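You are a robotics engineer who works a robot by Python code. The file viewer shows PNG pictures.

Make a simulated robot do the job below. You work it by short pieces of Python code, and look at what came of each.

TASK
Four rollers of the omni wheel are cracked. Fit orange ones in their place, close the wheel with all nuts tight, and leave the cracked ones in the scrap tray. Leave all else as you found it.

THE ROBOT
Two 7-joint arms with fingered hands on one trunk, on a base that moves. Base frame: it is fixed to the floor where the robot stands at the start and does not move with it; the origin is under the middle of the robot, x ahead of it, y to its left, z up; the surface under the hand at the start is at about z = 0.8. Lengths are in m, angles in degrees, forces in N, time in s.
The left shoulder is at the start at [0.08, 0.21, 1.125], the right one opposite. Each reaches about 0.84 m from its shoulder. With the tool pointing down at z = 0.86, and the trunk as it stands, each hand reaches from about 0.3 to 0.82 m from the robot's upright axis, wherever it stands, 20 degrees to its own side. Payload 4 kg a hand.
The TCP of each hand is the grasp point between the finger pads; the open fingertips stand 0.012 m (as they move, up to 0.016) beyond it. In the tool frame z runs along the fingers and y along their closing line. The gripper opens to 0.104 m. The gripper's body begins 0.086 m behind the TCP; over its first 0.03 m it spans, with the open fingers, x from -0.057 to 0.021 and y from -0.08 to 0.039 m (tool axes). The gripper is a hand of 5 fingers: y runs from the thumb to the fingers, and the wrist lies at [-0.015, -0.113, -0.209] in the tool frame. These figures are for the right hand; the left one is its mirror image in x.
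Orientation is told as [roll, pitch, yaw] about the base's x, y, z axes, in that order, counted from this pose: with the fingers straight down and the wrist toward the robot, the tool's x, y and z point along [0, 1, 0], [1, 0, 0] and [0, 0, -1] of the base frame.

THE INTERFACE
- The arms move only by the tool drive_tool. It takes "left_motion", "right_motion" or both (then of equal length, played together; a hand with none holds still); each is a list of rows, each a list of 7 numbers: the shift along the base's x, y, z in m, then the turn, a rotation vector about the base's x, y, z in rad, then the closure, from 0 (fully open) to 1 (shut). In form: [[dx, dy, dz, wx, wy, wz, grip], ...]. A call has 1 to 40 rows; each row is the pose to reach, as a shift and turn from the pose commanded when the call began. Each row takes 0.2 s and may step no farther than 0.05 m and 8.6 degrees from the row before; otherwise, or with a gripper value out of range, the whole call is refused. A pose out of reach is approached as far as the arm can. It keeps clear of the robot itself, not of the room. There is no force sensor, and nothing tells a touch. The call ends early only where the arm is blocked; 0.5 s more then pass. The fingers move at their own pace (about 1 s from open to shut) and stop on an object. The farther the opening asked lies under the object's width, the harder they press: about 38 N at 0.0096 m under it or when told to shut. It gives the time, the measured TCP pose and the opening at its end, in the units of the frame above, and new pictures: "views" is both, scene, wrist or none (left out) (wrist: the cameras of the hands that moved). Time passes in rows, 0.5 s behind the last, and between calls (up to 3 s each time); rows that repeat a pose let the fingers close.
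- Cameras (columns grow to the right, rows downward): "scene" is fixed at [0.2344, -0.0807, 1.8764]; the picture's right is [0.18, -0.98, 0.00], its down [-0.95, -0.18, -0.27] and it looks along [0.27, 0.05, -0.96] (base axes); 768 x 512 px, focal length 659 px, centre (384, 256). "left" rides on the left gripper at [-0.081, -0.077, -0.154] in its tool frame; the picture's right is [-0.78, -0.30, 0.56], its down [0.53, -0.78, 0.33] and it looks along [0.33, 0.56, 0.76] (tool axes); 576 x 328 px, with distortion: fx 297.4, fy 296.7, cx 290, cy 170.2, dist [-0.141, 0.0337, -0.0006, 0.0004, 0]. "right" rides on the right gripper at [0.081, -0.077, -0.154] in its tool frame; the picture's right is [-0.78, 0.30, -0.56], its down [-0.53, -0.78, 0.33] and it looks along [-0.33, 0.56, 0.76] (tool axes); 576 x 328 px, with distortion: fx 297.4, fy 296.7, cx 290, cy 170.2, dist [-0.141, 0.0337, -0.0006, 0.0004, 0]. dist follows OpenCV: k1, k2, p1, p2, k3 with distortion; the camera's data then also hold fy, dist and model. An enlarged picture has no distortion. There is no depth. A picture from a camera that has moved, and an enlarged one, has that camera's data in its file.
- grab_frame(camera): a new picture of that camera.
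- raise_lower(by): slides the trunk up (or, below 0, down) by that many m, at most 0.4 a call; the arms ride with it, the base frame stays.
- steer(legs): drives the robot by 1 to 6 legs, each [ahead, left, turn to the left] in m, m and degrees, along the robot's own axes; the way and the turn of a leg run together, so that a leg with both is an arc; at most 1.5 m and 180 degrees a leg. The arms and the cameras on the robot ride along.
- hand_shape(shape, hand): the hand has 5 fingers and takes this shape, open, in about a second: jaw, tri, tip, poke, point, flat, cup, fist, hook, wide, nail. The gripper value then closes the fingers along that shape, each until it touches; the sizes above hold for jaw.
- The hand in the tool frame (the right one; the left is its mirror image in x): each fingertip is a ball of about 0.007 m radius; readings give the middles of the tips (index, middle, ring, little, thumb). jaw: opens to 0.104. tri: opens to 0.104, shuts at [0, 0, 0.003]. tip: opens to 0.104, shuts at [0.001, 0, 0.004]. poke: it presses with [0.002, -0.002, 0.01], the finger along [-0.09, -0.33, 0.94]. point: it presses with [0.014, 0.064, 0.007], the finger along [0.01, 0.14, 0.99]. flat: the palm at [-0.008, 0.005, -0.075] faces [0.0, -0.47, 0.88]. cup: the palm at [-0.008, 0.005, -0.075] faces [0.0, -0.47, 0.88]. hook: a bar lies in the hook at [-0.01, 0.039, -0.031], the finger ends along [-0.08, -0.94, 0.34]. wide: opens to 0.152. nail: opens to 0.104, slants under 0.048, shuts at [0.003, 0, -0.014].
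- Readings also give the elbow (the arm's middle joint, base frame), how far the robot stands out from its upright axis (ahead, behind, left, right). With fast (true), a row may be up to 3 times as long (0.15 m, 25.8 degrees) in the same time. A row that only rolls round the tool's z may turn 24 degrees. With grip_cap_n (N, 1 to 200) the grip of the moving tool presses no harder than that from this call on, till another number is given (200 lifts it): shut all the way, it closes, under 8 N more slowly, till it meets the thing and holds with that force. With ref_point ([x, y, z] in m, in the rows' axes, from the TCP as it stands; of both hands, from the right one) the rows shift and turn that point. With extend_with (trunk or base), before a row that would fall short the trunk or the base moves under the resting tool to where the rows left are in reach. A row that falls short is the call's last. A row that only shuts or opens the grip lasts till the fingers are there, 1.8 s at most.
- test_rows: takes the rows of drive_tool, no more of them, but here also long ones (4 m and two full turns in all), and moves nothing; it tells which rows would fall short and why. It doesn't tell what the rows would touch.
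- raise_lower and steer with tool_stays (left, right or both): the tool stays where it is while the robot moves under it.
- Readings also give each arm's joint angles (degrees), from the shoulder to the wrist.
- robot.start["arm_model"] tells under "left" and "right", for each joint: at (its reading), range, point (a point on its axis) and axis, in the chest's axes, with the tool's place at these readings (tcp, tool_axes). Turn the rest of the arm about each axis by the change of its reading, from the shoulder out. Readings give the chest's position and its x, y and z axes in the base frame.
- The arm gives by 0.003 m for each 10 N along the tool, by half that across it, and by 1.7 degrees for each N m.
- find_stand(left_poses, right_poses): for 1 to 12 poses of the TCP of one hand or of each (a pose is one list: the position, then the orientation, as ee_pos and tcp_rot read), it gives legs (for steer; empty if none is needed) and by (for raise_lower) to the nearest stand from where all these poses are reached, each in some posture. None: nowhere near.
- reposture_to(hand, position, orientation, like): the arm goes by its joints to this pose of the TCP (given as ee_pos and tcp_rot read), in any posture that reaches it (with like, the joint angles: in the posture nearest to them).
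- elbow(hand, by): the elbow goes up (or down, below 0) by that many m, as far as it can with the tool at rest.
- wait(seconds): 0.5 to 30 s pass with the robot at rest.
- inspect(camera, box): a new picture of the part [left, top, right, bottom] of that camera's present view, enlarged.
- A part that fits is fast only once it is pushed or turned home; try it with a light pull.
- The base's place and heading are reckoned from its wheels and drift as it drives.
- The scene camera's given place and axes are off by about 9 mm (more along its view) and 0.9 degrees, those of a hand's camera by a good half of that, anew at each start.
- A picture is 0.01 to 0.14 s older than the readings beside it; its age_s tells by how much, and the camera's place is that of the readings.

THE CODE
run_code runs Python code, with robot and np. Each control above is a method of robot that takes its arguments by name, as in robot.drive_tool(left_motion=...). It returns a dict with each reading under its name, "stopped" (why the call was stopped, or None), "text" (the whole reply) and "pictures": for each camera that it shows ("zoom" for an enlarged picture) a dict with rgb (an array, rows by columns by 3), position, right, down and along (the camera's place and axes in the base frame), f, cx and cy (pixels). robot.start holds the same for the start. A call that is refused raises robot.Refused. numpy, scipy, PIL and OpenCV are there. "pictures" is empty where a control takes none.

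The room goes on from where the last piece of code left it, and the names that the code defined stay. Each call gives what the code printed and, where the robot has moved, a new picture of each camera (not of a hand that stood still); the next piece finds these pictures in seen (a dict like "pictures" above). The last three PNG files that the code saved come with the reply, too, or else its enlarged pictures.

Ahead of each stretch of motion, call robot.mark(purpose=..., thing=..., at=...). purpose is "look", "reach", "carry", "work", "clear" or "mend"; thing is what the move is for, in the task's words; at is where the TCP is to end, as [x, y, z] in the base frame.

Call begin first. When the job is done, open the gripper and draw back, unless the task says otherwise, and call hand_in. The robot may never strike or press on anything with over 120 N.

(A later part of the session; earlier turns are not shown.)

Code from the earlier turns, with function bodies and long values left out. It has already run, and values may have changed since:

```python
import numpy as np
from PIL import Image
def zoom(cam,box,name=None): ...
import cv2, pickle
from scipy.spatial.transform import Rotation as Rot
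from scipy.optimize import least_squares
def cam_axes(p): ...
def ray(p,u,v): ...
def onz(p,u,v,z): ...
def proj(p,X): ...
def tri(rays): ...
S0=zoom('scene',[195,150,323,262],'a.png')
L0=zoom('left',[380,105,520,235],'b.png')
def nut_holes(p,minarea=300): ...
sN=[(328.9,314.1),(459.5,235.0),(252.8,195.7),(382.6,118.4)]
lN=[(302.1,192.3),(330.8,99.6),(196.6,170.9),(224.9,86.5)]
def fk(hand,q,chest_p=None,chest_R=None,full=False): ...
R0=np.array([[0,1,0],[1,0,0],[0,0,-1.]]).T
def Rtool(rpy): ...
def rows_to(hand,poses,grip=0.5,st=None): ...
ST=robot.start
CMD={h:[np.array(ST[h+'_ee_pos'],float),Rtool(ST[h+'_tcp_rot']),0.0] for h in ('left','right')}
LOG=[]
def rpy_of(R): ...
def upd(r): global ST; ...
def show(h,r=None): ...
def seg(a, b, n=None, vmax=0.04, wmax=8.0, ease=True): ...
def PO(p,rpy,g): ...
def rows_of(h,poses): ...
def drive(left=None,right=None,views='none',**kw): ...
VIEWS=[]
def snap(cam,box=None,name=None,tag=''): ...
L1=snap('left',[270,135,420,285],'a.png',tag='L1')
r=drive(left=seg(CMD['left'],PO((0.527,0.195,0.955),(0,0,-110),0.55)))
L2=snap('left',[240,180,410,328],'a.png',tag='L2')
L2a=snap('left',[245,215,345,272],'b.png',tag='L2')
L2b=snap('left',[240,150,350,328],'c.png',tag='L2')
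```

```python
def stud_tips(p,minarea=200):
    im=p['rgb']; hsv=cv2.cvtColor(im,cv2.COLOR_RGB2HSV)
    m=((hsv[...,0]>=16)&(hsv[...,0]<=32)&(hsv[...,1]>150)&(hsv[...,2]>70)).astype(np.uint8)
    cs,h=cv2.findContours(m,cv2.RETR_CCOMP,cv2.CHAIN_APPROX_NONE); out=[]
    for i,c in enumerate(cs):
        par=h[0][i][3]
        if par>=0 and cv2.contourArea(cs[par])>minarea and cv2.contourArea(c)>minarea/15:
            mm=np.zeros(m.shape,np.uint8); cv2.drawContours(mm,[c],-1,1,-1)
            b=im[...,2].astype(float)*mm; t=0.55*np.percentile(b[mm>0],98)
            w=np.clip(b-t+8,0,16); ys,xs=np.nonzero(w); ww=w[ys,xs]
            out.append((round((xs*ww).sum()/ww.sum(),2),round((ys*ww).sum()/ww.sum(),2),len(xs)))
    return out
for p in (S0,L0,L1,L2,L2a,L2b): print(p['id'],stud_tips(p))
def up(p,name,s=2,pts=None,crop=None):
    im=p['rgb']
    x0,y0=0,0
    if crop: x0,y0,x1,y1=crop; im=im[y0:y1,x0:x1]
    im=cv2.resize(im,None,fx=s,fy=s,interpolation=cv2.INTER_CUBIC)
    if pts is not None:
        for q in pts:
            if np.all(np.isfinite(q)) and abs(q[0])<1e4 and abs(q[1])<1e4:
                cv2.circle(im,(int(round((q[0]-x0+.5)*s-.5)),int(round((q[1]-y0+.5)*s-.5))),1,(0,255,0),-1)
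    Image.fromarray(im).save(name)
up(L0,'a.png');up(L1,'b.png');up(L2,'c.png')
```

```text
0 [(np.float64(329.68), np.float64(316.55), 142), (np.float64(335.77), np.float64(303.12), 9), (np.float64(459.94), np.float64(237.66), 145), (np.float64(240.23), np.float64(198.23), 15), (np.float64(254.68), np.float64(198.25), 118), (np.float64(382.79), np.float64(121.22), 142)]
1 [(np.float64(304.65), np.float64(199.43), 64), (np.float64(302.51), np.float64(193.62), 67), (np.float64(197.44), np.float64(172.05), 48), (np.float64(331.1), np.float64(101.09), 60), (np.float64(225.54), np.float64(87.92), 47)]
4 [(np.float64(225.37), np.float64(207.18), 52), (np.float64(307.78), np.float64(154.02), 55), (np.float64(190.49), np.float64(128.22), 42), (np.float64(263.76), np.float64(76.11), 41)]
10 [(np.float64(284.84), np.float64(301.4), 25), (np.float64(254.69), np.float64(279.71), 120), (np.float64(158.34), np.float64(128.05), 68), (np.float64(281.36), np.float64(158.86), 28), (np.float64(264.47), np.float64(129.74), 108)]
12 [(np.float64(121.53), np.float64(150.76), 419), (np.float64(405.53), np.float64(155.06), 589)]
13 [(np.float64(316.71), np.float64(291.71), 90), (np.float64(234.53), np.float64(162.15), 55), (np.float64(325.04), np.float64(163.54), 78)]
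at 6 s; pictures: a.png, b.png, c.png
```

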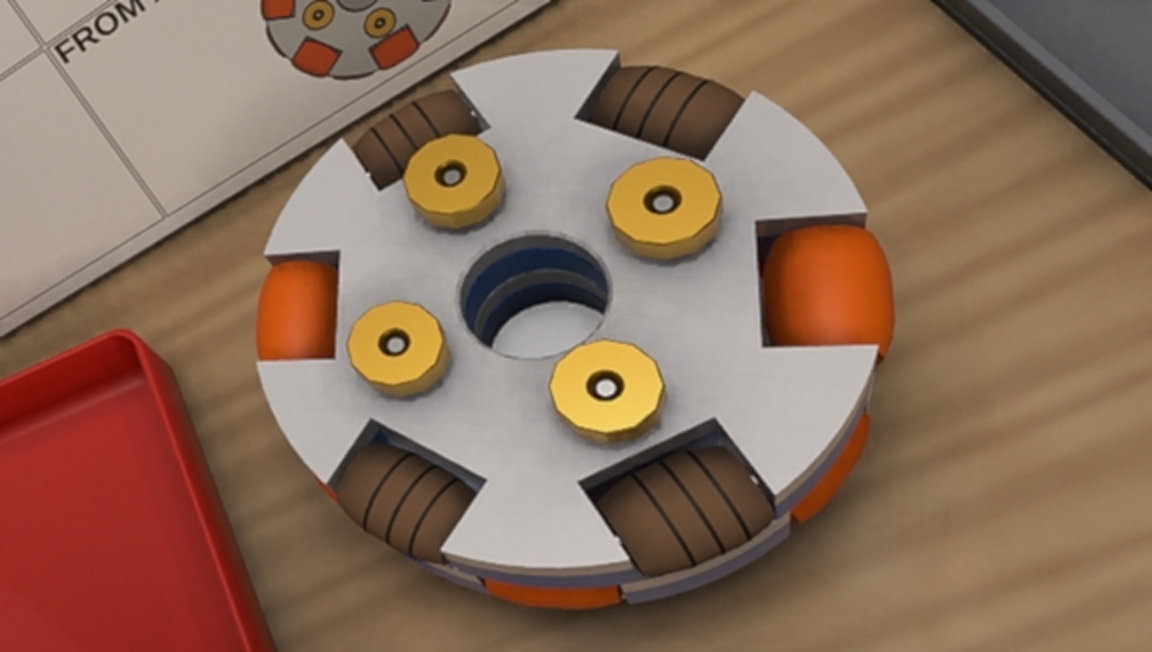

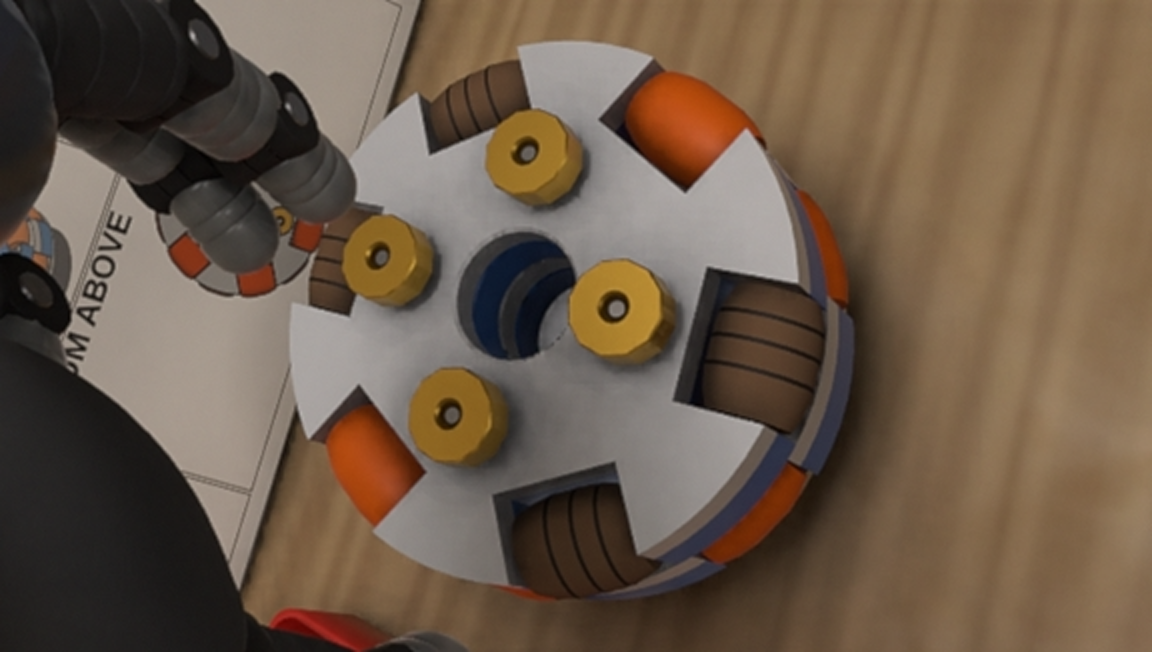

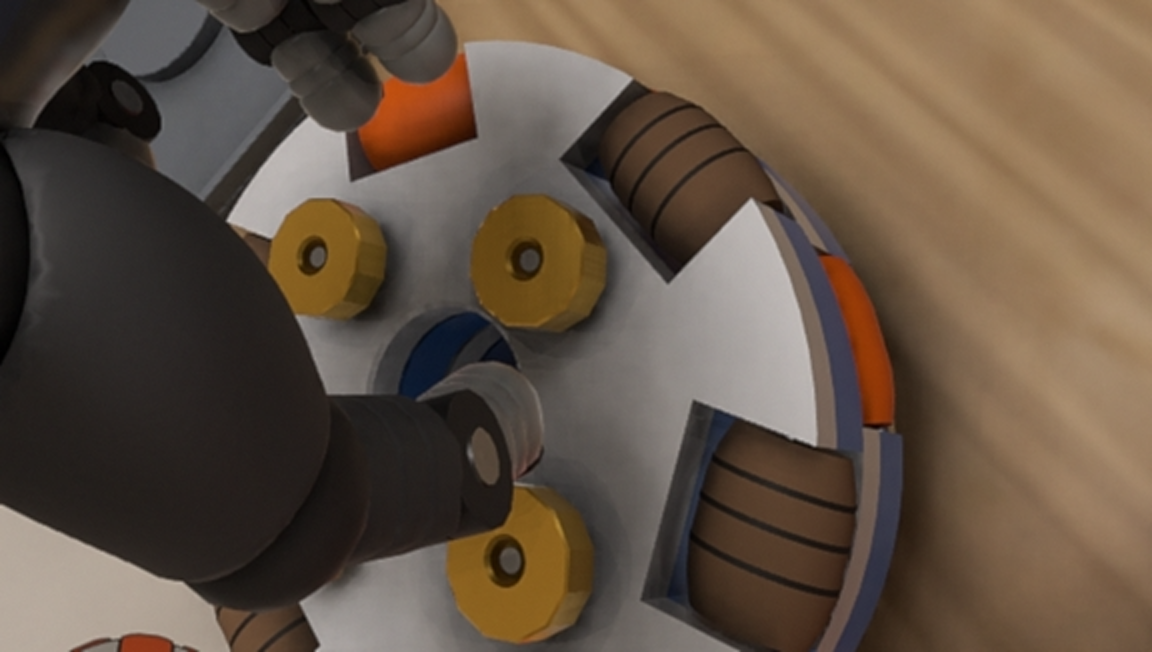

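```python
def h2(l): return [((x+.5)/2-.5,(y+.5)/2-.5) for x,y in l]
picks={L0['id']:h2([(452,73),(490,128),(380,191),(343,138),(265,253),(339,251),(336,359),(257,361),(328,486),(372,418),(487,479),(442,550),(634,568),(579,482),(717,419),(776,497),(878,346),(762,346),(756,220),(865,212),(752,91),(704,160),(575,118),(618,50)]),
L1['id']:h2([(517,46),(418,93),(430,153),(653,58),(600,118),(686,192),(747,128),(798,284),(707,267),(674,401),(764,424),(637,553),(615,462),(494,495),(509,584),(374,529),(426,472),(359,385),(309,440),(293,304),(350,316)]),
L2['id']:h2([(464,43),(478,138),(350,181),(633,79),(560,158),(668,283),(752,198),(817,446),(694,400),(641,600)]),
S0['id']:[(369,32),(465,50),(449,107),(355,89),(554,125),(493,143),(520,231),(583,213),(555,334),(506,289),(436,361),(484,401),(362,440),(377,376),(279,358),(262,419),(173,340),(235,321),(212,232),(147,249),(180,137),(224,174),(296,108),(252,68)]}
tips={S0['id']:[(329.68,316.55),(459.94,237.66),(254.68,198.25),(382.79,121.22)],L0['id']:[(302.51,193.62),(197.44,172.05),(331.1,101.09),(225.54,87.92)],
 L1['id']:[(225.37,207.18),(307.78,154.02),(190.49,128.22),(263.76,76.11)],L2['id']:[(254.69,279.71),(158.34,128.05),(264.47,129.74)],L2a['id']:[(121.53,150.76),(405.53,155.06)]}
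W=dict(cx=.5625,cy=.191,z=.887,th=0.,Rp=.075,hw=.018,ri=.051,rs=.0365,ths=0.,zs=.900)
def corners(W):
    out=[]
    for k in range(6):
        a=W['th']+k*np.pi/3; e=np.array([np.cos(a),np.sin(a),0]); t=np.array([-e[1],e[0],0]); c=np.array([W['cx'],W['cy'],W['z']])
        ro=np.sqrt(W['Rp']**2-W['hw']**2)
        for rr,s in ((ro,-1),(W['ri'],-1),(W['ri'],1),(ro,1)): out.append(c+e*rr+t*s*W['hw'])
    return np.array(out)
def studs(W): return np.array([[W['cx']+W['rs']*np.cos(W['ths']+k*np.pi/2),W['cy']+W['rs']*np.sin(W['ths']+k*np.pi/2),W['zs']] for k in range(4)])
CAL={'left':np.zeros(6),'right':np.zeros(6),'scene':np.zeros(6)}
def fix(p,cal=None,dp=None):
    cal=CAL if cal is None else cal; c=cal[p['cam']]; A=cam_axes(p); q=dict(p)
    U,_,Vt=np.linalg.svd(A); A=U@Vt
    pos=np.array(p['position'])+A@c[:3]; A=A@Rot.from_rotvec(c[3:]).as_matrix()
    if dp is not None:
        Rd=Rot.from_rotvec(dp[3:]).as_matrix(); pos=p['tcp']+Rd@(pos-p['tcp'])+dp[:3]; A=Rd@A
    q['position']=pos; q['right'],q['down'],q['along']=A.T; return q
def assoc(p,uv,X):
    P=proj(fix(p),X); uv=np.array(uv); off=np.zeros(2)
    for it in range(3):
        idx=[int(np.argmin(np.linalg.norm(P+off-q,axis=1))) for q in uv]; off=np.median(uv-P[idx],axis=0)
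    return idx
OBS=[]
for vid,uv in picks.items(): OBS.append((vid,'c',assoc(VIEWS[vid],uv,corners(W)),np.array(uv),0.7))
for vid,uv in tips.items(): OBS.append((vid,'s',assoc(VIEWS[vid],uv,studs(W)),np.array(uv),0.4 if VIEWS[vid]['f']<1500 or vid==0 else 0.8))
for o in OBS: print(o[0],o[1],o[2])
def pkey(p): return (p['cam'],)+tuple(np.round(p['tcp'],4))
def ba(OBS,W,extra=None,sp=0.0005,sr=0.0015):
    wk=list(W); keys=sorted({pkey(VIEWS[o[0]]) for o in OBS if VIEWS[o[0]]['cam']!='scene'})
    def unpack(x):
        Wn=dict(zip(wk,x[:len(wk)])); i=len(wk); cal={c:x[i+6*j:i+6*j+6] for j,c in enumerate(('left','right','scene'))}; i+=18
        return Wn,cal,{k:x[i+6*j:i+6*j+6] for j,k in enumerate(keys)}
    def res(x,det=False):
        Wn,cal,dps=unpack(x); out=[]; C=corners(Wn); S=studs(Wn)
        for vid,kind,idx,uv,sg in OBS:
            p=VIEWS[vid]; q=fix(p,cal,dps.get(pkey(p)) if p['cam']!='scene' else None)
            e=(proj(q,(C if kind=='c' else S)[idx])-uv); out.append((e/sg).ravel())
            if det: print(vid,kind,np.sqrt((e**2).mean()).round(2),e.mean(0).round(2))
        for c,s1,s2 in (('left',.003,.005),('right',.003,.005),('scene',.007,.009)): out+= [cal[c][:3]/s1,cal[c][3:]/s2]
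        for k in keys: out+=[dps[k][:3]/sp,dps[k][3:]/sr]
        if extra: out+=extra(Wn,cal,dps)
        return np.concatenate(out)
    x0=np.r_[[W[k] for k in wk],CAL['left'],CAL['right'],CAL['scene'],np.zeros(6*len(keys))]
    s=least_squares(res,x0,loss='soft_l1',f_scale=2,x_scale=0.001); res(s.x,True)
    cov=np.linalg.inv(s.jac.T@s.jac); sd=np.sqrt(np.diag(cov)); Wn,cal,dps=unpack(s.x)
    print({k:(round(float(Wn[k]),4),round(float(sd[i]),4)) for i,k in enumerate(wk)})
    for j,c in enumerate(cal): print(c,(cal[c]*1000).round(1),(sd[len(wk)+6*j:len(wk)+6*j+6]*1000).round(1))
    for k in keys: print(k[0],np.array(k[1:]),(dps[k]*1000).round(1))
    return Wn,cal,dps
Wn,cal,dps=ba(OBS,W)
print(studs(Wn))
```

```text
1 c [0, 1, 2, 3, 4, 5, 6, 7, 8, 9, 10, 11, 12, 13, 14, 15, 16, 17, 18, 19, 20, 21, 22, 23]
4 c [20, 23, 22, 19, 18, 17, 16, 15, 14, 13, 12, 11, 10, 9, 8, 7, 6, 5, 4, 3, 2]
10 c [16, 17, 18, 15, 14, 13, 12, 11, 10, 9]
0 c [3, 0, 1, 2, 23, 22, 21, 20, 19, 18, 17, 16, 15, 14, 13, 12, 11, 10, 9, 8, 7, 6, 5, 4]
0 s [2, 3, 1, 0]
1 s [2, 1, 3, 0]
4 s [1, 2, 0, 3]
10 s [1, 3, 2]
12 s [3, 2]
code12:14: RuntimeWarning: invalid value encountered in sqrt
  ro=np.sqrt(W['Rp']**2-W['hw']**2)
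1 c 0.86 [-0.19 -0.1 ]
4 c 0.4 [-0.03  0.03]
10 c 0.34 [0.19 0.04]
0 c 1.23 [-0.34  0.07]
0 s 0.62 [ 0.71 -0.19]
1 s 0.19 [0.25 0.  ]
4 s 0.17 [ 0.13 -0.08]
10 s 0.17 [0.06 0.11]
12 s 0.54 [-0.64 -0.34]
{'cx': (0.5647, 0.0008), 'cy': (0.1862, 0.0008), 'z': (0.8934, 0.0036), 'th': (-0.0279, 0.0053), 'Rp': (0.0747, 0.0004), 'hw': (0.0171, 0.0001), 'ri': (0.0505, 0.0003), 'rs': (0.0361, 0.0002), 'ths': (-0.0294, 0.0054), 'zs': (0.9069, 0.0036)}
left [ 1.4 -5.1 -1.4  2.8 -0.5 -8.3] [1.8 1.4 2.4 3.5 2.7 4.4]
right [ 0. -0. -0.  0. -0. -0.] [3. 3. 3. 5. 5. 5.]
scene [-1.6 -2.5 11.6 -2.1  1.7 12.9] [3.6 3.3 4.8 2.9 3.3 5.2]
left [0.4842 0.3116 1.1261] [ 0.3  0.5  0.2  1.  -0.5  0.1]
left [0.5132 0.2335 1.0317] [-0.9 -0.6 -0.5 -0.6  0.9  0.2]
left [0.527  0.194  0.9547] [0.4 0.1 0.2 0.1 0.1 0.1]
[[0.60081492 0.18512453 0.9068526 ]
 [0.56580763 0.22225546 0.9068526 ]
 [0.52867669 0.18724817 0.9068526 ]
 [0.56368398 0.15011723 0.9068526 ]]
at 6 s; pictures: none, as the robot has not moved
```

```python
W=Wn; CAL=cal
def tips_world(h,r=None):
    r=r or ST; return np.array(r[h+'_ee_pos'])+np.array(r[h+'_fingertips'])@Rtool(r[h+'_tcp_rot']).T
def draw_tips(p,h,name,r=None,s=2,rad=0.007,extra=None):
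    q=fix(p); T=tips_world(h,r); pts=[]
    for X in T[[0,1,4]]:
        d=X-q['position']; d/=np.linalg.norm(d); a=np.cross(d,[0,0,1]); a/=np.linalg.norm(a); b=np.cross(d,a)
        pts+=list(proj(q,np.array([X]+[X+rad*(a*np.cos(t)+b*np.sin(t)) for t in np.linspace(0,2*np.pi,24,endpoint=False)])))
    if extra is not None: pts+=list(proj(q,extra))
    up(p,name,s,pts)
F1=snap('left',[230,160,326,215],tag='L2'); F2=snap('left',[260,250,356,305],tag='L2')
draw_tips(F1,'left','a.png'); draw_tips(F2,'left','b.png')
Sh=snap('scene',[200,160,328,245],tag='S2'); draw_tips(Sh,'left','c.png',s=1)
```

```text
at 6 s; pictures: a.png, b.png, c.png
```

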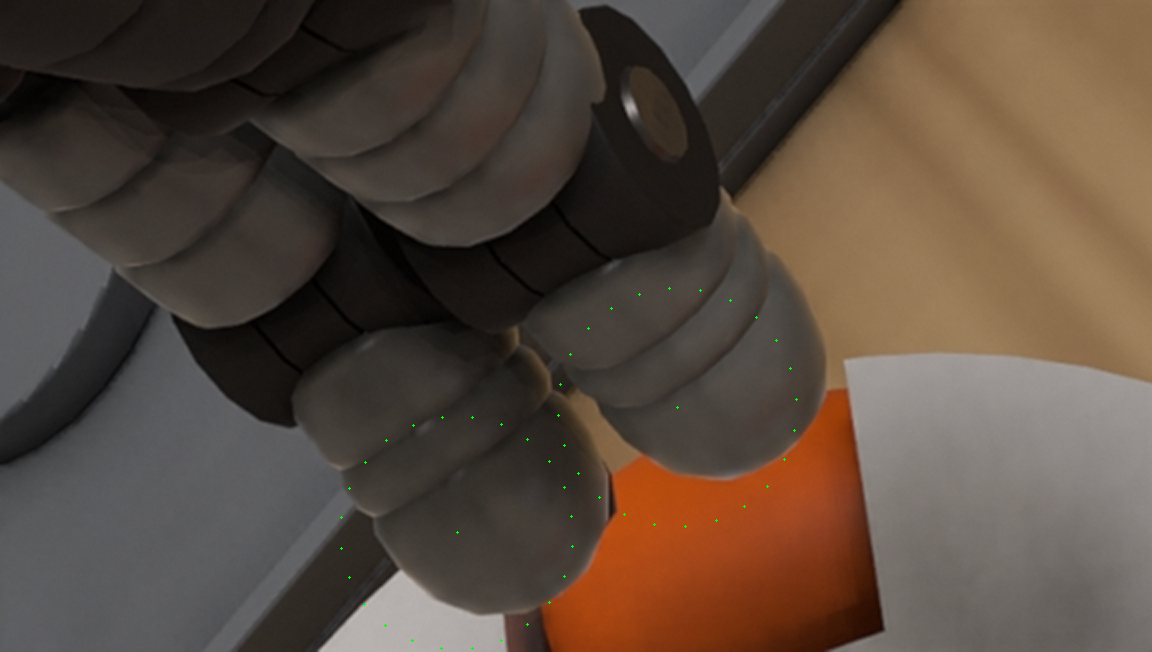

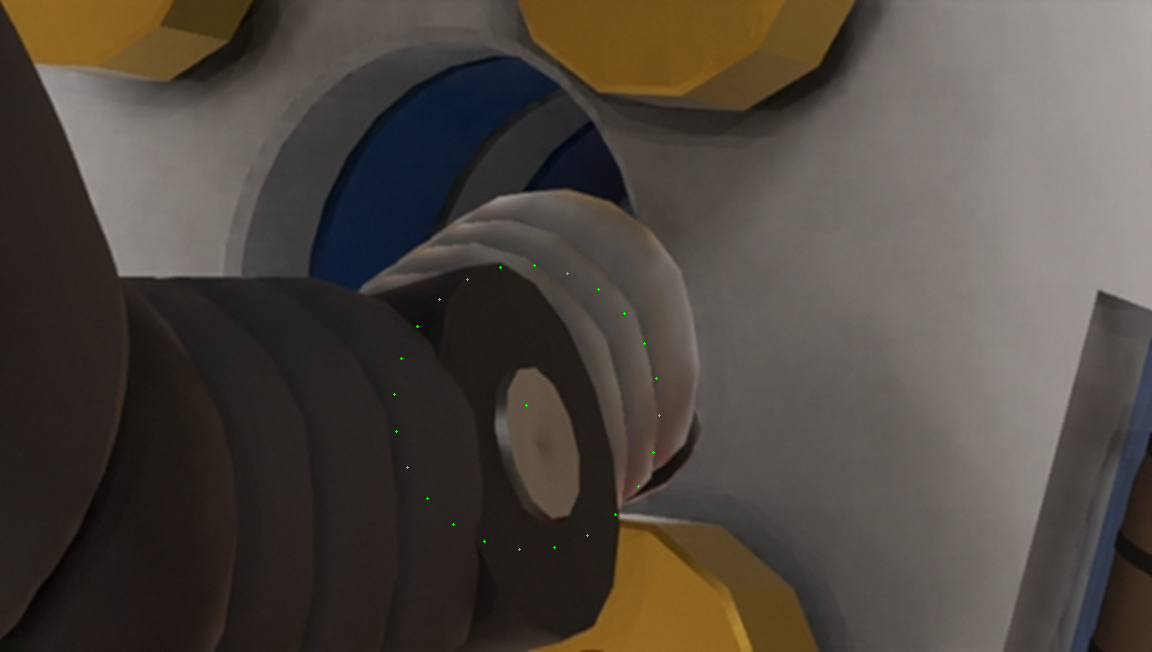

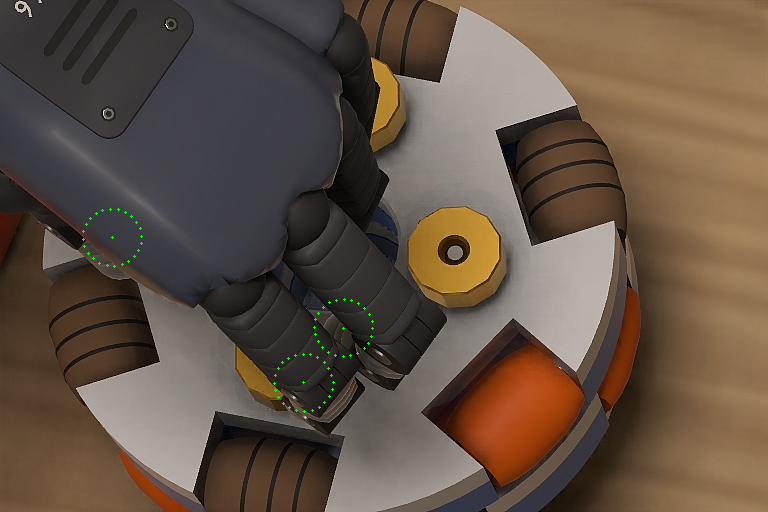

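```python
for p in VIEWS:
    if p['cam']!='scene': print(p['id'],p['cam'],p['tag'],(p['Rt'].T@(p['position']-p['tcp'])).round(4),(p['Rt'].T@p['along']).round(4),(p['Rt'].T@p['right']).round(4),p['f'],p['cx'],p['cy'])
FT=[(F1,np.array(ST['left_fingertips'][0]),h2([(708,361)])[0]),(F1,np.array(ST['left_fingertips'][1]),h2([(493,497)])[0])]
def extra(Wn,cal,dps):
    out=[]
    for p,t,uv in FT:
        q=fix(p,cal); out.append((proj(q,p['tcp']+p['Rt']@t)[0]-uv)/(p['f']*0.0005/0.21))
    return out
Wn,cal,dps=ba(OBS,W,extra)
print(studs(Wn)); print(extra(Wn,cal,dps))
```

```text
1 left start [-0.0826 -0.0773 -0.1542] [0.333  0.5563 0.7614] [-0.777  -0.2956  0.5557] 678.6 -104.0 163.2
2 right start [ 0.081  -0.078  -0.1534] [-0.3353  0.5557  0.7607] [-0.7757  0.2953 -0.5577] 297.4 290.0 170.2
3 right start [ 0.081  -0.078  -0.1534] [-0.3353  0.5557  0.7607] [-0.7757  0.2953 -0.5577] 561.8 664.9 195.9
4 left L1 [-0.0804 -0.0765 -0.1548] [0.3338 0.556  0.7611] [-0.7751 -0.2975  0.5573] 617.0 167.4 75.2
5 left L1 [-0.0804 -0.0765 -0.1548] [0.3338 0.556  0.7611] [-0.7751 -0.2975  0.5573] 297.4 290.0 170.2
6 right R1 [ 0.0814 -0.0778 -0.1555] [-0.3354  0.5561  0.7604] [-0.7749  0.2962 -0.5583] 297.4 290.0 170.2
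7 right R1 [ 0.0814 -0.0778 -0.1555] [-0.3354  0.5561  0.7604] [-0.7749  0.2962 -0.5583] 863.4 814.9 -117.9
8 right R1 [ 0.0814 -0.0778 -0.1555] [-0.3354  0.5561  0.7604] [-0.7749  0.2962 -0.5583] 1916.6 385.6 359.7
10 left L2 [-0.0829 -0.0749 -0.1547] [0.335  0.5543 0.762 ] [-0.7765 -0.2958  0.5565] 610.2 210.3 -20.3
11 left L2 [-0.0829 -0.0749 -0.1547] [0.335  0.5543 0.762 ] [-0.7765 -0.2958  0.5565] 297.4 290.0 170.2
12 left L2 [-0.0829 -0.0749 -0.1547] [0.335  0.5543 0.762 ] [-0.7765 -0.2958  0.5565] 1638.3 259.7 -248.4
13 left L2 [-0.0829 -0.0749 -0.1547] [0.335  0.5543 0.762 ] [-0.7765 -0.2958  0.5565] 521.2 278.7 35.5
14 left L2 [-0.0829 -0.0749 -0.1547] [0.335  0.5543 0.762 ] [-0.7765 -0.2958  0.5565] 1744.9 359.6 60.1
15 left L2 [-0.0829 -0.0749 -0.1547] [0.335  0.5543 0.762 ] [-0.7765 -0.2958  0.5565] 1633.0 185.1 -444.1
1 c 0.88 [-0.19 -0.09]
4 c 0.4 [-0.07  0.05]
10 c 0.34 [0.22 0.07]
0 c 1.23 [-0.36  0.06]
0 s 0.65 [ 0.77 -0.17]
1 s 0.19 [ 0.25 -0.05]
4 s 0.21 [ 0.17 -0.12]
10 s 0.15 [0.05 0.1 ]
12 s 0.51 [-0.57 -0.44]
{'cx': (0.5662, 0.0007), 'cy': (0.1877, 0.0007), 'z': (0.8942, 0.0016), 'th': (-0.0177, 0.0047), 'Rp': (0.0749, 0.0004), 'hw': (0.0172, 0.0001), 'ri': (0.0507, 0.0003), 'rs': (0.0362, 0.0002), 'ths': (-0.0193, 0.0048), 'zs': (0.9076, 0.0015)}
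left [  0.3  -3.9  -2.9   0.6  -4.1 -17.7] [0.6 0.8 1.  3.3 2.5 3.7]
right [-0.  0. -0. -0.  0.  0.] [3. 3. 3. 5. 5. 5.]
scene [ 0.8 -4.8  8.5 -1.  -0.4  3.3] [3.6 3.2 4.2 2.9 3.2 4.6]
left [0.4842 0.3116 1.1261] [ 0.9  0.3  0.3  0.9 -0.9  0.5]
left [0.5132 0.2335 1.0317] [-0.5 -1.2 -0.4 -0.4  0.7  0.1]
left [0.527  0.194  0.9547] [-0.2  0.5  0.1  0.4  0.2  0. ]
[[0.60238107 0.18703422 0.90764964]
 [0.56688479 0.22392978 0.90764964]
 [0.52998924 0.1884335  0.90764964]
 [0.56548552 0.15153794 0.90764964]]
[array([-0.19047783,  1.92461064]), array([-0.86160112,  0.3213298 ])]
at 6 s; pictures: none, as the robot has not moved
```

```python
from scipy.ndimage import map_coordinates, gaussian_filter
def ortho(A):
    U,_,Vt=np.linalg.svd(A); return U@Vt
MN={'left':(np.array([-0.081,-0.077,-0.154]),ortho(np.array([[-0.776,-0.296,0.557],[0.535,-0.777,0.332],[0.334,0.556,0.761]]).T)),
    'right':(np.array([0.081,-0.077,-0.154]),ortho(np.array([[-0.776,0.296,-0.557],[-0.535,-0.777,0.332],[-0.334,0.556,0.761]]).T))}
def mount(h,cal=None):
    c=(CAL if cal is None else cal)[h]; t,A=MN[h]; return t+A@c[:3],A@Rot.from_rotvec(c[3:]).as_matrix()
def tcp_cam(p):
    t,A=MN[p['cam']]; R=ortho(cam_axes(p))@A.T; return p['position']-R@t,R
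DPS={}
def fix(p,cal=None,dp=None):
    cal=CAL if cal is None else cal; q=dict(p)
    if p['cam']=='scene':
        c=cal['scene']; A=ortho(cam_axes(p)); pos=np.array(p['position'])+A@c[:3]; A=A@Rot.from_rotvec(c[3:]).as_matrix()
    else:
        if dp is None: dp=DPS.get(pkey(p),np.zeros(6))
        t,Am=mount(p['cam'],cal); R=Rot.from_rotvec(dp[3:]).as_matrix()@p['Rt']; pos=p['tcp']+dp[:3]+R@t; A=R@Am
    q['position']=pos; q['right'],q['down'],q['along']=A.T; return q
def edge_pts(W,n=6):
    # points and tangents on the top edges of the plate
    C=corners(W); P=[];T=[]
    for k in range(6):
        for i in range(3):
            a,b=C[4*k+i],C[4*k+i+1]
            for s in np.linspace(.15,.85,n): P.append(a+(b-a)*s);T.append((b-a)/np.linalg.norm(b-a))
        a0=W['th']+k*np.pi/3+np.arcsin(W['hw']/W['Rp']); a1=W['th']+(k+1)*np.pi/3-np.arcsin(W['hw']/W['Rp'])
        for s in np.linspace(.1,.9,n):
            a=a0+(a1-a0)*s; P.append([W['cx']+W['Rp']*np.cos(a),W['cy']+W['Rp']*np.sin(a),W['z']]);T.append([-np.sin(a),np.cos(a),0])
    return np.array(P),np.array(T)
def find_edges(p,W,rng=3.0,dp=None):
    q=fix(p,None,dp); P,T=edge_pts(W); uv=proj(q,P); t=proj(q,P+T*1e-4)-uv; t/=np.linalg.norm(t,axis=1)[:,None]
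    inw=np.cross([0,0,1.],T); d=proj(q,P+inw*1e-4)-uv; n=np.c_[-t[:,1],t[:,0]]; n*=-np.sign((n*d).sum(1))[:,None]  # outward
    g=gaussian_filter(p['rgb'].astype(float).min(2),0.7); sat=gaussian_filter(np.ptp(p['rgb'].astype(float),axis=2),0.7); H,Wd=g.shape
    s=np.arange(-rng-2,rng+2.01,.25); idx=[];pts=[];ns=[]
    for i in range(len(P)):
        if not(8<uv[i,0]<Wd-8 and 8<uv[i,1]<H-8): continue
        xy=uv[i]+s[:,None]*n[i]; v=map_coordinates(g,[xy[:,1],xy[:,0]],order=1); sv=map_coordinates(sat,[xy[:,1],xy[:,0]],order=1)
        dv=-(v[4:]-v[:-4]); j=int(np.argmax(dv))
        if dv[j]<7 or j<3 or j>len(dv)-4 or v[0]<85 or sv[0]>0.17*v[0]: continue
        a,b=max(j-4,0),min(j+5,len(dv)); w=np.clip(dv[a:b]-.5*dv[j],0,None); s0=(s[2:-2][a:b]*w).sum()/w.sum()
        idx.append(i);pts.append(uv[i]+s0*n[i]);ns.append(n[i])
    return idx,np.array(pts),np.array(ns)
def ba(OBS,W,FT=(),sp=0.001,sr=0.002,extra=None,verbose=True):
    wk=list(W); kv={pkey(VIEWS[o[0]]):VIEWS[o[0]] for o in OBS if VIEWS[o[0]]['cam']!='scene'}; keys=list(kv)
    dcam={}
    for k,p in kv.items():
        P,R=tcp_cam(p); dcam[k]=np.r_[P-p['tcp'],Rot.from_matrix(R@p['Rt'].T).as_rotvec()]
    def unpack(x):
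        Wn=dict(zip(wk,x[:len(wk)])); i=len(wk); cal={c:x[i+6*j:i+6*j+6] for j,c in enumerate(('left','right','scene'))}; i+=18
        return Wn,cal,{k:x[i+6*j:i+6*j+6] for j,k in enumerate(keys)}
    def res(x,det=False):
        Wn,cal,dps=unpack(x); out=[]; M={'c':corners(Wn),'s':studs(Wn),'e':edge_pts(Wn)[0]}
        for o in OBS:
            vid,kind,idx,uv,sg=o[:5]
            p=VIEWS[vid]; q=fix(p,cal,dps.get(pkey(p)) if p['cam']!='scene' else None)
            e=(proj(q,M[kind][idx])-uv)
            if kind=='e': e=(e*o[5]).sum(1)
            out.append((e/sg).ravel())
            if det: print(vid,kind,len(idx),np.sqrt((e**2).mean()).round(2),end=' | ')
        for p,t,uv in FT:
            tm,Am=mount(p['cam'],cal); c=Am.T@(t-tm); e=(np.array([c[0],c[1]])/c[2]*p['f']+[p['cx'],p['cy']]-uv)/(p['f']*0.0005/c[2]); out.append(e)
            if det: print('ft',(e*.5).round(2),end=' ')
        for c,s1,s2 in (('left',.003,.005),('right',.003,.005),('scene',.007,.009)): out+= [cal[c][:3]/s1,cal[c][3:]/s2]
        for k in keys: out+=[dps[k][:3]/sp,dps[k][3:]/sr,(dps[k]-dcam[k])[:3]/sp,(dps[k]-dcam[k])[3:]/sr]
        if extra: out+=extra(Wn,cal,dps)
        return np.concatenate(out)
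    x0=np.concatenate([[W[k] for k in wk],CAL['left'],CAL['right'],CAL['scene']]+[DPS.get(k,dcam[k]/2) for k in keys])
    s=least_squares(res,x0,loss='soft_l1',f_scale=2,x_scale=0.001)
    Wn,cal,dps=unpack(s.x)
    if verbose:
        res(s.x,True); print()
        cov=np.linalg.pinv(s.jac.T@s.jac); sd=np.sqrt(np.diag(cov))
        print({k:(round(float(Wn[k]),4),round(float(sd[i]),4)) for i,k in enumerate(wk)})
        for j,c in enumerate(cal): print(c,(cal[c]*1000).round(1),(sd[len(wk)+6*j:len(wk)+6*j+6]*1000).round(1))
        for k in keys: print(k[0],np.array(k[1:]),(dps[k]*1000).round(1),'cam',(dcam[k]*1000).round(1))
    return Wn,cal,dps
FT=[(F1,np.array([-0.0080,0.0302,0.0036]),h2([(708,361)])[0]),(F1,np.array([0.0087,0.0306,0.0036]),h2([(493,497)])[0])]
W,CAL,DPS=ba(OBS,W,FT,verbose=False)
OB2=[o for o in OBS if o[1]=='s']
for p in (S0,L0,L1,L2):
    idx,pts,ns=find_edges(p,W); OB2.append((p['id'],'e',idx,pts,0.6,ns))
W,CAL,DPS=ba(OB2,W,FT); print(studs(W))
up(L2,'a.png',2,list(proj(fix(L2),edge_pts(W)[0]))+list(proj(fix(L2),studs(W))))
up(S0,'b.png',2,list(proj(fix(S0),edge_pts(W)[0]))+list(proj(fix(S0),studs(W))))
```

```text
0 s 4 0.47 | 1 s 4 0.11 | 4 s 4 0.18 | 10 s 3 0.16 | 12 s 2 0.46 | 0 e 139 0.18 | 1 e 136 0.17 | 4 e 130 0.37 | 10 e 72 0.1 | ft [-0.03  0.09] ft [-0.09 -0.07] 
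{'cx': (0.566, 0.0009), 'cy': (0.1863, 0.0007), 'z': (0.8942, 0.0017), 'th': (-0.0285, 0.0047), 'Rp': (0.0752, 0.0004), 'hw': (0.0173, 0.0001), 'ri': (0.0506, 0.0003), 'rs': (0.0363, 0.0002), 'ths': (-0.029, 0.0049), 'zs': (0.9072, 0.0016)}
left [ -0.   -5.2  -2.8   4.8  -0.  -10.2] [0.5 0.7 1.1 3.  2.  3.7]
right [ 0. -0. -0. -0. -0.  0.] [3. 3. 3. 5. 5. 5.]
scene [ 0.5  0.7  6.3  1.6  1.  13.7] [2.6 2.1 4.2 1.6 2.  4.6]
left [0.4842 0.3116 1.1261] [ 0.1 -0.8  0.4 -1.5 -0.9  0.5] cam [-0.2 -1.9  0.1 -1.8 -0.6  0.2]
left [0.5132 0.2335 1.0317] [ 0.2 -0.3  0.   0.3 -0.5 -1.3] cam [ 0.8 -0.1  0.8  0.6 -0.2 -1.6]
left [0.527  0.194  0.9547] [-1.1 -0.3  0.4  1.2 -0.2  1.2] cam [-2.3 -1.   0.6  1.3 -0.4  1.4]
[[0.60229022 0.18519782 0.90716176]
 [0.56708451 0.22250989 0.90716176]
 [0.52977244 0.18730417 0.90716176]
 [0.56497815 0.14999211 0.90716176]]
at 6 s; pictures: a.png, b.png
```

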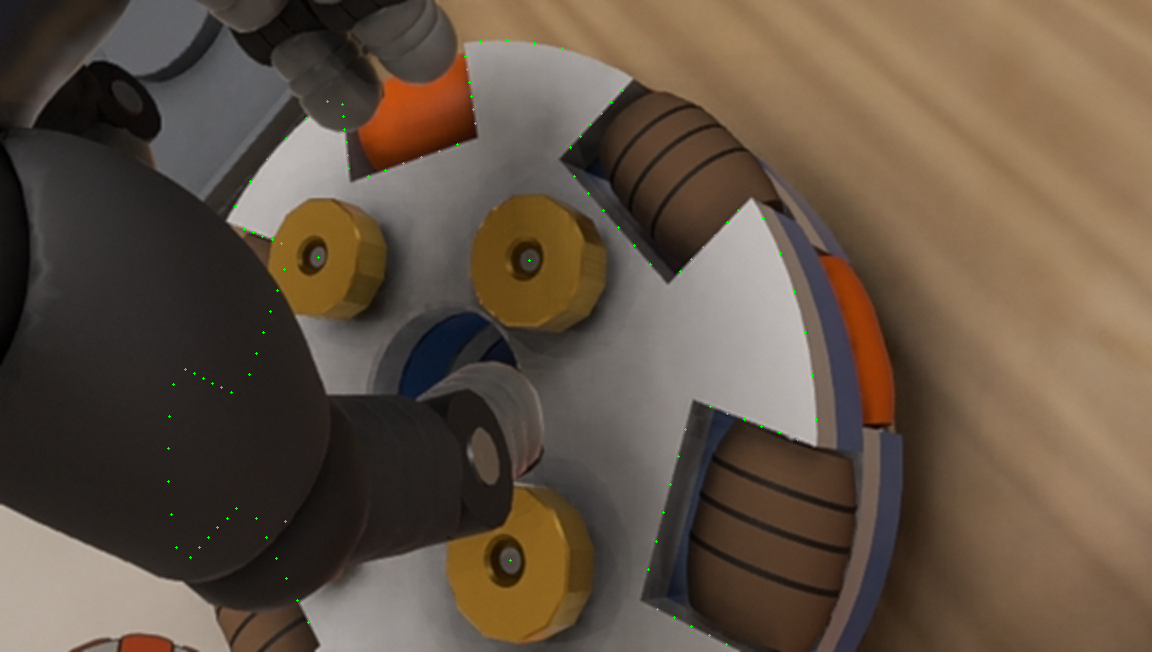

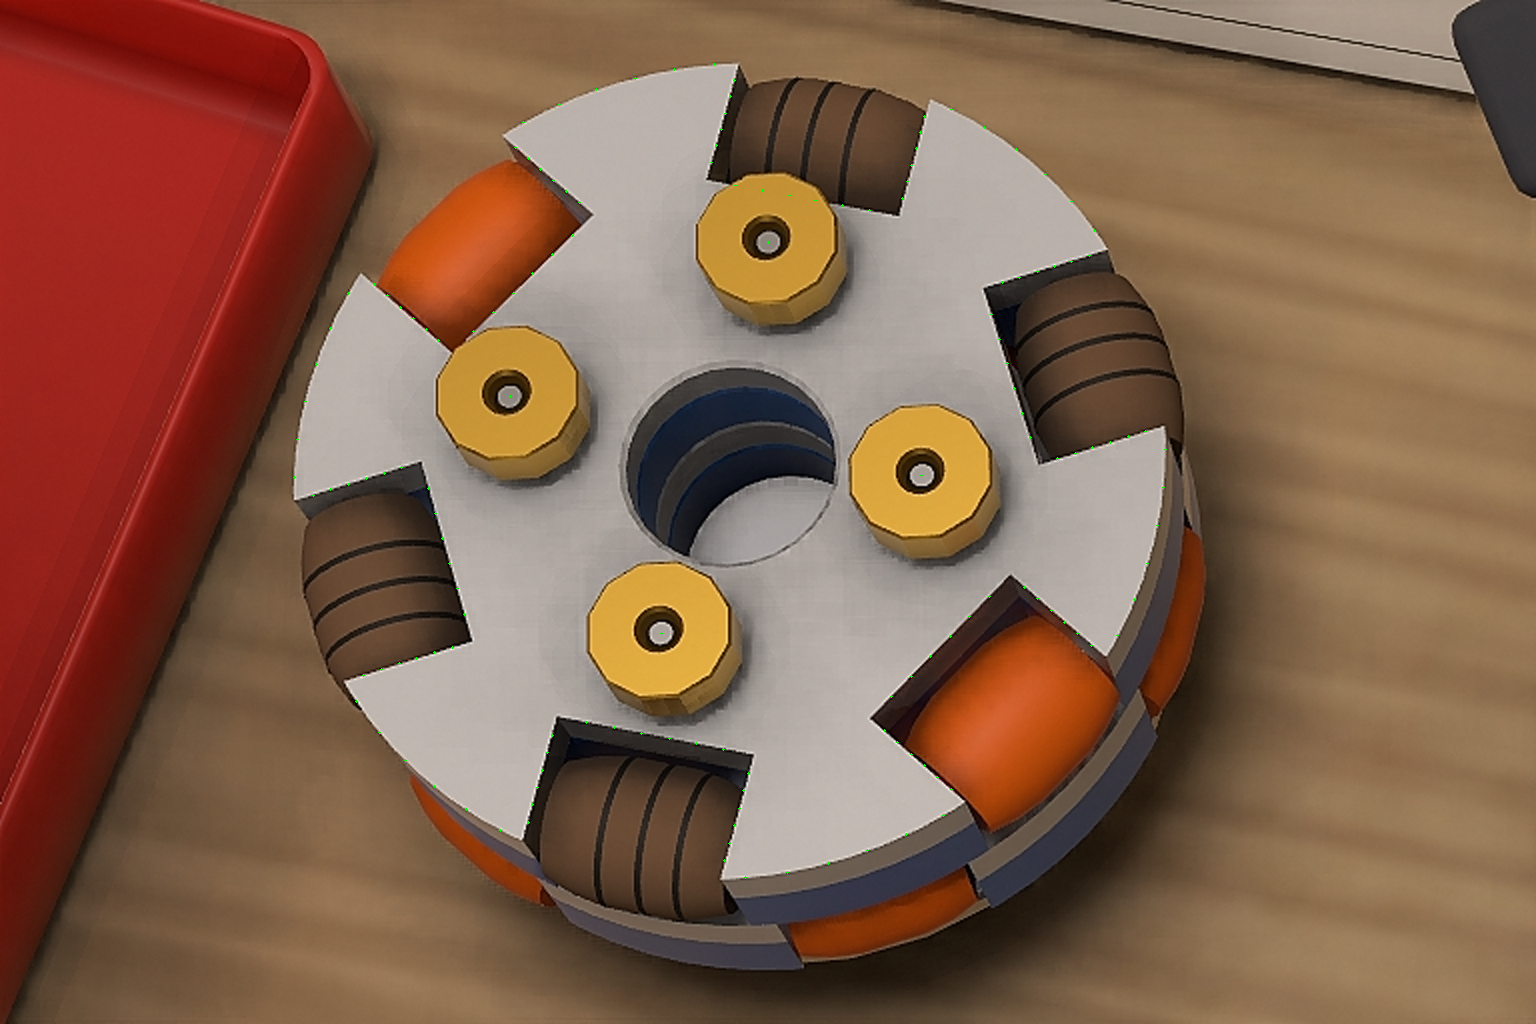

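```python
def zat(p,uv,xy):
    o,d=ray(fix(p),*uv); t=np.dot(np.array(xy)-o[:2],d[:2])/np.dot(d[:2],d[:2]); X=o+t*d; return round(X[2],4),round(np.linalg.norm(X[:2]-xy),4)
S=studs(W); C=corners(W)
print('nut top',[zat(S0,uv,S[i,:2]) for uv,i in zip(sN,(2,3,1,0))],[zat(L0,uv,S[i,:2]) for uv,i in zip(lN,(2,3,1,0))])
print('rim',[zat(L2,uv,C[11,:2]) for uv in h2([(817,446),(838,448),(862,451)])])
print('rim',[zat(L1,uv,C[12,:2]) for uv in h2([(764,424),(778,430),(795,436)])])
print('rim',[zat(S0,uv,C[15,:2]) for uv in h2([(723,880),(731,898),(742,921)])])
zt=0.909
for uv in [(386,67),(427,68),(462,91),(479,133),(477,184),(455,224),(414,244),(371,240),(338,214),(326,171),(332,124),(353,88)]:
    X=onz(fix(L2a),*uv,zt); d=X[:2]-S[2,:2]; print(np.round(np.linalg.norm(d),4),np.round(np.degrees(np.arctan2(d[1],d[0]))),end='; ')
print()
for uv in h2([(620,465),(836,462),(728,361),(728,567)]): print(np.linalg.norm(onz(fix(S0),*uv,W['z'])[:2]-[W['cx'],W['cy']]))
print(ST['left_fingertips'])
```

```text
nut top [(np.float64(0.9092), np.float64(0.0)), (np.float64(0.9093), np.float64(0.0001)), (np.float64(0.9094), np.float64(0.0001)), (np.float64(0.9094), np.float64(0.0))] [(np.float64(0.9092), np.float64(0.0)), (np.float64(0.9092), np.float64(0.0)), (np.float64(0.9091), np.float64(0.0001)), (np.float64(0.9091), np.float64(0.0001))]
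rim [(np.float64(0.8938), np.float64(0.0001)), (np.float64(0.882), np.float64(0.0003)), (np.float64(0.8672), np.float64(0.0003))]
rim [(np.float64(0.8941), np.float64(0.0002)), (np.float64(0.8835), np.float64(0.0006)), (np.float64(0.8704), np.float64(0.0015))]
rim [(np.float64(0.8929), np.float64(0.0004)), (np.float64(0.8833), np.float64(0.0002)), (np.float64(0.8706), np.float64(0.0008))]
0.0124 -123.0; 0.0123 -154.0; 0.0127 175.0; 0.0126 146.0; 0.013 115.0; 0.0133 89.0; 0.0127 59.0; 0.0125 27.0; 0.0126 -3.0; 0.012 -33.0; 0.012 -66.0; 0.0123 -94.0; 
0.01889505433026354
0.018421478754388716
0.01888446975551787
0.01911807838230862
[[-0.0078, 0.0297, 0.0036], [0.0089, 0.0306, 0.0034], [0.0249, -0.0069, -0.0567], [0.0359, -0.0081, -0.063], [0.0004, -0.0315, 0.0026]]
at 6 s; pictures: none, as the robot has not moved
```

```python
NOFF=np.array([0.0003,0.001,0.0])   # nut axis in the tool frame
BIAS=np.array([0.0011,0.0013,0.0])  # command minus true, left hand
def nutpose(xy,z,yaw,g,bias=None):
    R=Rtool((0,0,yaw)); return [np.array([xy[0],xy[1],z])-R@NOFF+(BIAS if bias is None else bias),R,g]
S=studs(W); ZN=0.9075
robot.mark(purpose='reach',thing='near nut of the omni wheel',at=[float(S[2,0]),float(S[2,1]),ZN])
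a=nutpose(S[2],0.928,-120,0.63); b=nutpose(S[2],ZN,-120,0.64)
r=drive(left=seg(CMD['left'],a,n=2)+seg(a,b,n=2,ease=False))
print(r['left_fingertips'])
def locate(p,verbose=True,rng=6):
    # pose of the TCP from the plate's edges in a hand picture
    P,R=tcp_cam(p); dc=np.r_[P-p['tcp'],Rot.from_matrix(R@p['Rt'].T).as_rotvec()]; dp=dc/2; E=edge_pts(W)[0]
    for rg in (rng,3,2):
        idx,pts,ns=find_edges(p,W,rg,dp)
        def res(d): return np.r_[((proj(fix(p,None,d),E[idx])-pts)*ns).sum(1)/0.4,(d-dc/2)[:3]/0.002,(d-dc/2)[3:]/0.0015]
        s=least_squares(res,dp,loss='soft_l1',f_scale=1,x_scale=0.001); dp=s.x
    DPS[pkey(p)]=dp
    if verbose: print('locate n',len(idx),'rms',np.median(np.abs(s.fun[:-6])*.4).round(2),'dp',(dp*1000).round(1),'cam',(dc*1000).round(1),'true tcp',(p['tcp']+dp[:3]).round(4),'true-cmd',((p['tcp']+dp[:3]-CMD[p['cam']][0])*1000).round(1))
    return dp
p=snap('left',[215,150,445,328],tag='n2a'); dp=locate(p)
print('stud in tool',(p['Rt'].T@(S[2]-p['tcp']-dp[:3])*1000).round(1))
up(p,'a.png',2,list(proj(fix(p),edge_pts(W)[0]))+list(proj(fix(p),studs(W))))
```

```text
left t 7.0 pos [0.5304, 0.1884, 0.908] rot [-0.2, -0.2, -120.1] w 0.038 err [-0.7 -1.2  0.5] [-0.1  0.3 -0.1] stop None
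[[-0.0082, 0.0263, 0.0032], [0.0091, 0.0261, 0.0027], [0.0249, -0.0065, -0.0551], [0.0372, -0.0073, -0.0608], [0.0001, -0.0265, 0.0026]]
locate n 53 rms 0.09 dp [ 0.5  0.8 -0.3 -0.7 -0.8  1.9] cam [ 0.1  0.1  1.3  1.  -0.7  1.1] true tcp [0.5309 0.1892 0.9077] true-cmd [-0.2 -0.4  0.2]
stud in tool [-0.   2.2  0.5]
at 7 s; pictures: scene, left, a.png
```

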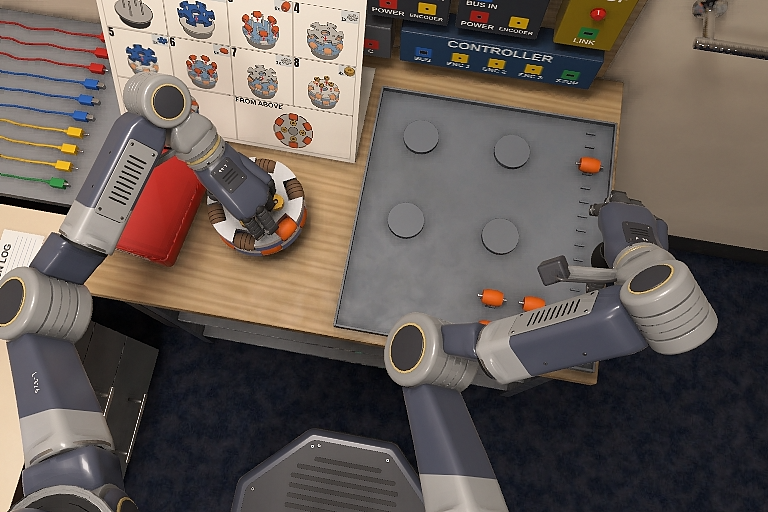

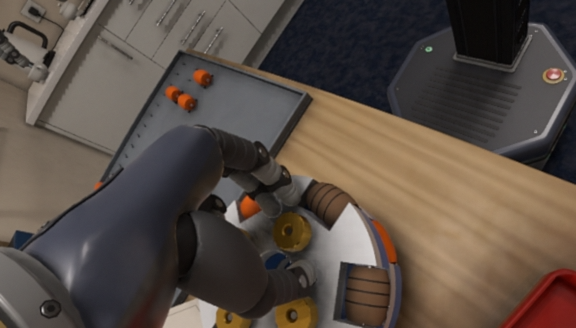

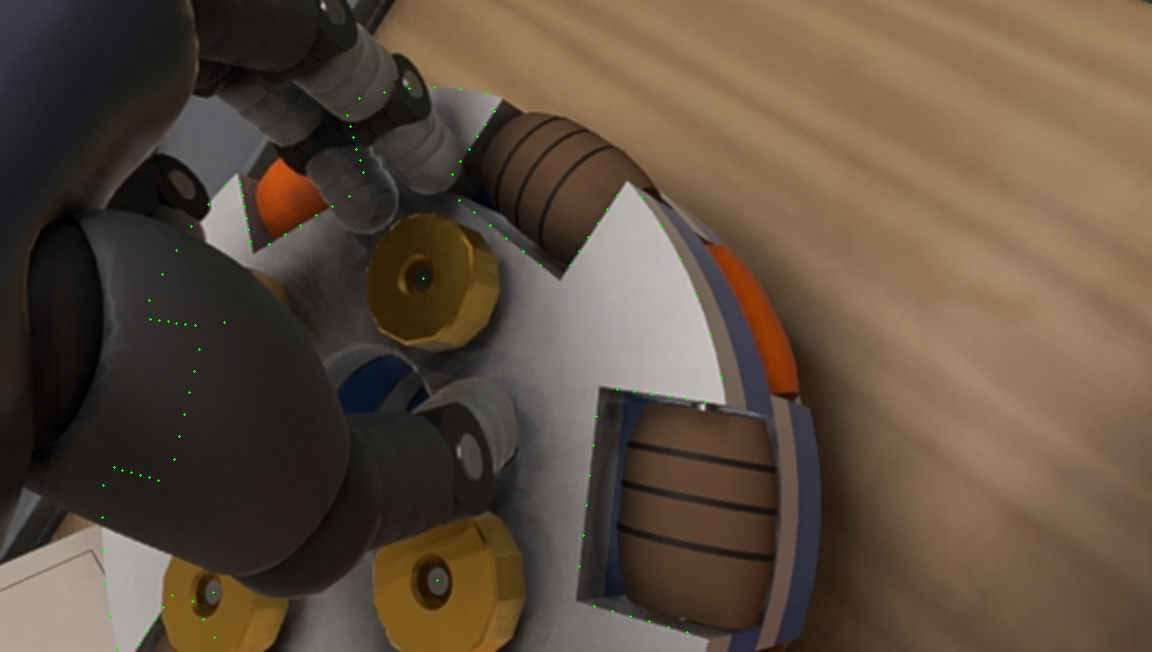

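```python
BIAS=np.array([0.0004,0.0006,0.0])
robot.mark(purpose='work',thing='near nut (unscrew)',at=[float(S[2,0]),float(S[2,1]),ZN])
r=drive(left=[nutpose(S[2],ZN,-120,0.92)]); print(r['left_fingertips'])
p=snap('left',[215,150,445,328],'b.png',tag='n2b'); dp=locate(p)
print('stud in tool',(p['Rt'].T@(S[2]-p['tcp']-dp[:3])*1000).round(1))
try:
    r=drive(left=[nutpose(S[2],ZN,y,0.92) for y in (-114,-102,-88,-74,-64,-60)]); print(r['text'])
except robot.Refused as e: print('refused',e)
p=snap('left',[215,150,445,328],tag='n2c'); dp=locate(p)
print('stud in tool',(p['Rt'].T@(S[2]-p['tcp']-dp[:3])*1000).round(1))
up(p,'a.png',2,list(proj(fix(p),edge_pts(W)[0]))+list(proj(fix(p),studs(W))))
s=snap('scene',[195,150,323,262],tag='n2c'); up(s,'c.png',1,list(proj(fix(s),edge_pts(W)[0])))
```

```text
left t 8.1 pos [0.5348, 0.1836, 0.907] rot [0.2, -0.2, -120.0] w 0.0105 err [ 4.4 -5.3 -0.5] [-0.3 -0.1  0. ] stop None
[[-0.0104, 0.0121, 0.0031], [0.008, 0.0042, -0.0016], [0.025, -0.0069, -0.0596], [0.0363, -0.0078, -0.0658], [0.0044, -0.0022, -0.002]]
locate n 54 rms 0.07 dp [ 0.7 -1.1 -0.1  1.8  1.8 23.5] cam [-0.6 -2.6  1.3  3.8  2.2 -1. ] true tcp [0.5355 0.1825 0.9069] true-cmd [ 5.1 -6.4 -0.6]
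stud in tool [-7.3 -1.3 -0.3]
left t 9.9 pos [0.5325, 0.1836, 0.9095] rot [0.5, -0.5, -60.0] w 0.0022 err [ 3.1 -5.   2. ] [-0.2 -0.7  0. ] stop None
time: 9.9
left_ee_pos: [0.5325, 0.1836, 0.9095]
left_tcp_rot: [0.5, -0.5, -60.0]
left_grip_width: 0.0022
left_shape: tri
left_fingertips: [[-0.0097, 0.0081, 0.0034], [0.0082, 0.0085, 0.0036], [0.0247, -0.0068, -0.0576], [0.0359, -0.0067, -0.064], [0.0094, 0.0027, -0.0034]]
left_joint angles: [50.7, 68.8, -67.0, 86.5, 85.3, -77.3, -31.8]
left_elbow: [0.2397, 0.4333, 1.0098]
right_ee_pos: [0.5218, -0.3019, 1.0482]
right_tcp_rot: [0.0, 0.2, 0.0]
right_grip_width: 0.1036
right_shape: jaw
right_fingertips: [[0.006, 0.0581, 0.003], [-0.0111, 0.0589, 0.0042], [-0.0279, 0.0594, 0.0004], [-0.0435, 0.057, -0.0188], [0.0004, -0.059, 0.0028]]
right_joint angles: [-16.0, 76.4, 44.2, 97.5, -39.0, -115.9, -46.6]
right_elbow: [0.3519, -0.1173, 1.0397]
left joints allow a turn about the tool's z of: [130.0, -200.0]
trunk travel left (down, up): [-0.5, 0.34]
robot x, y, heading: [0.0006, 0.0003, -0.1]
stands out: [0.598, 0.27, 0.511, 0.367]
chest position: [0.0059, 0.0002, 1.1255]
chest axes: [[1.0, 0.0002, -0.005], [-0.0002, 1.0, 0.0003], [0.005, -0.0003, 1.0]]
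locate n 66 rms 0.07 dp [ 2.   0.  -1.1 -1.7 -1.2 36.6] cam [-0.1  1.   0.7 -2.6 -1.   0.4] true tcp [0.5345 0.1836 0.9084] true-cmd [ 5.1 -5.   0.9]
stud in tool [-2.3 -5.6  1.2]
at 10 s; pictures: scene, left, b.png, a.png, c.png
```

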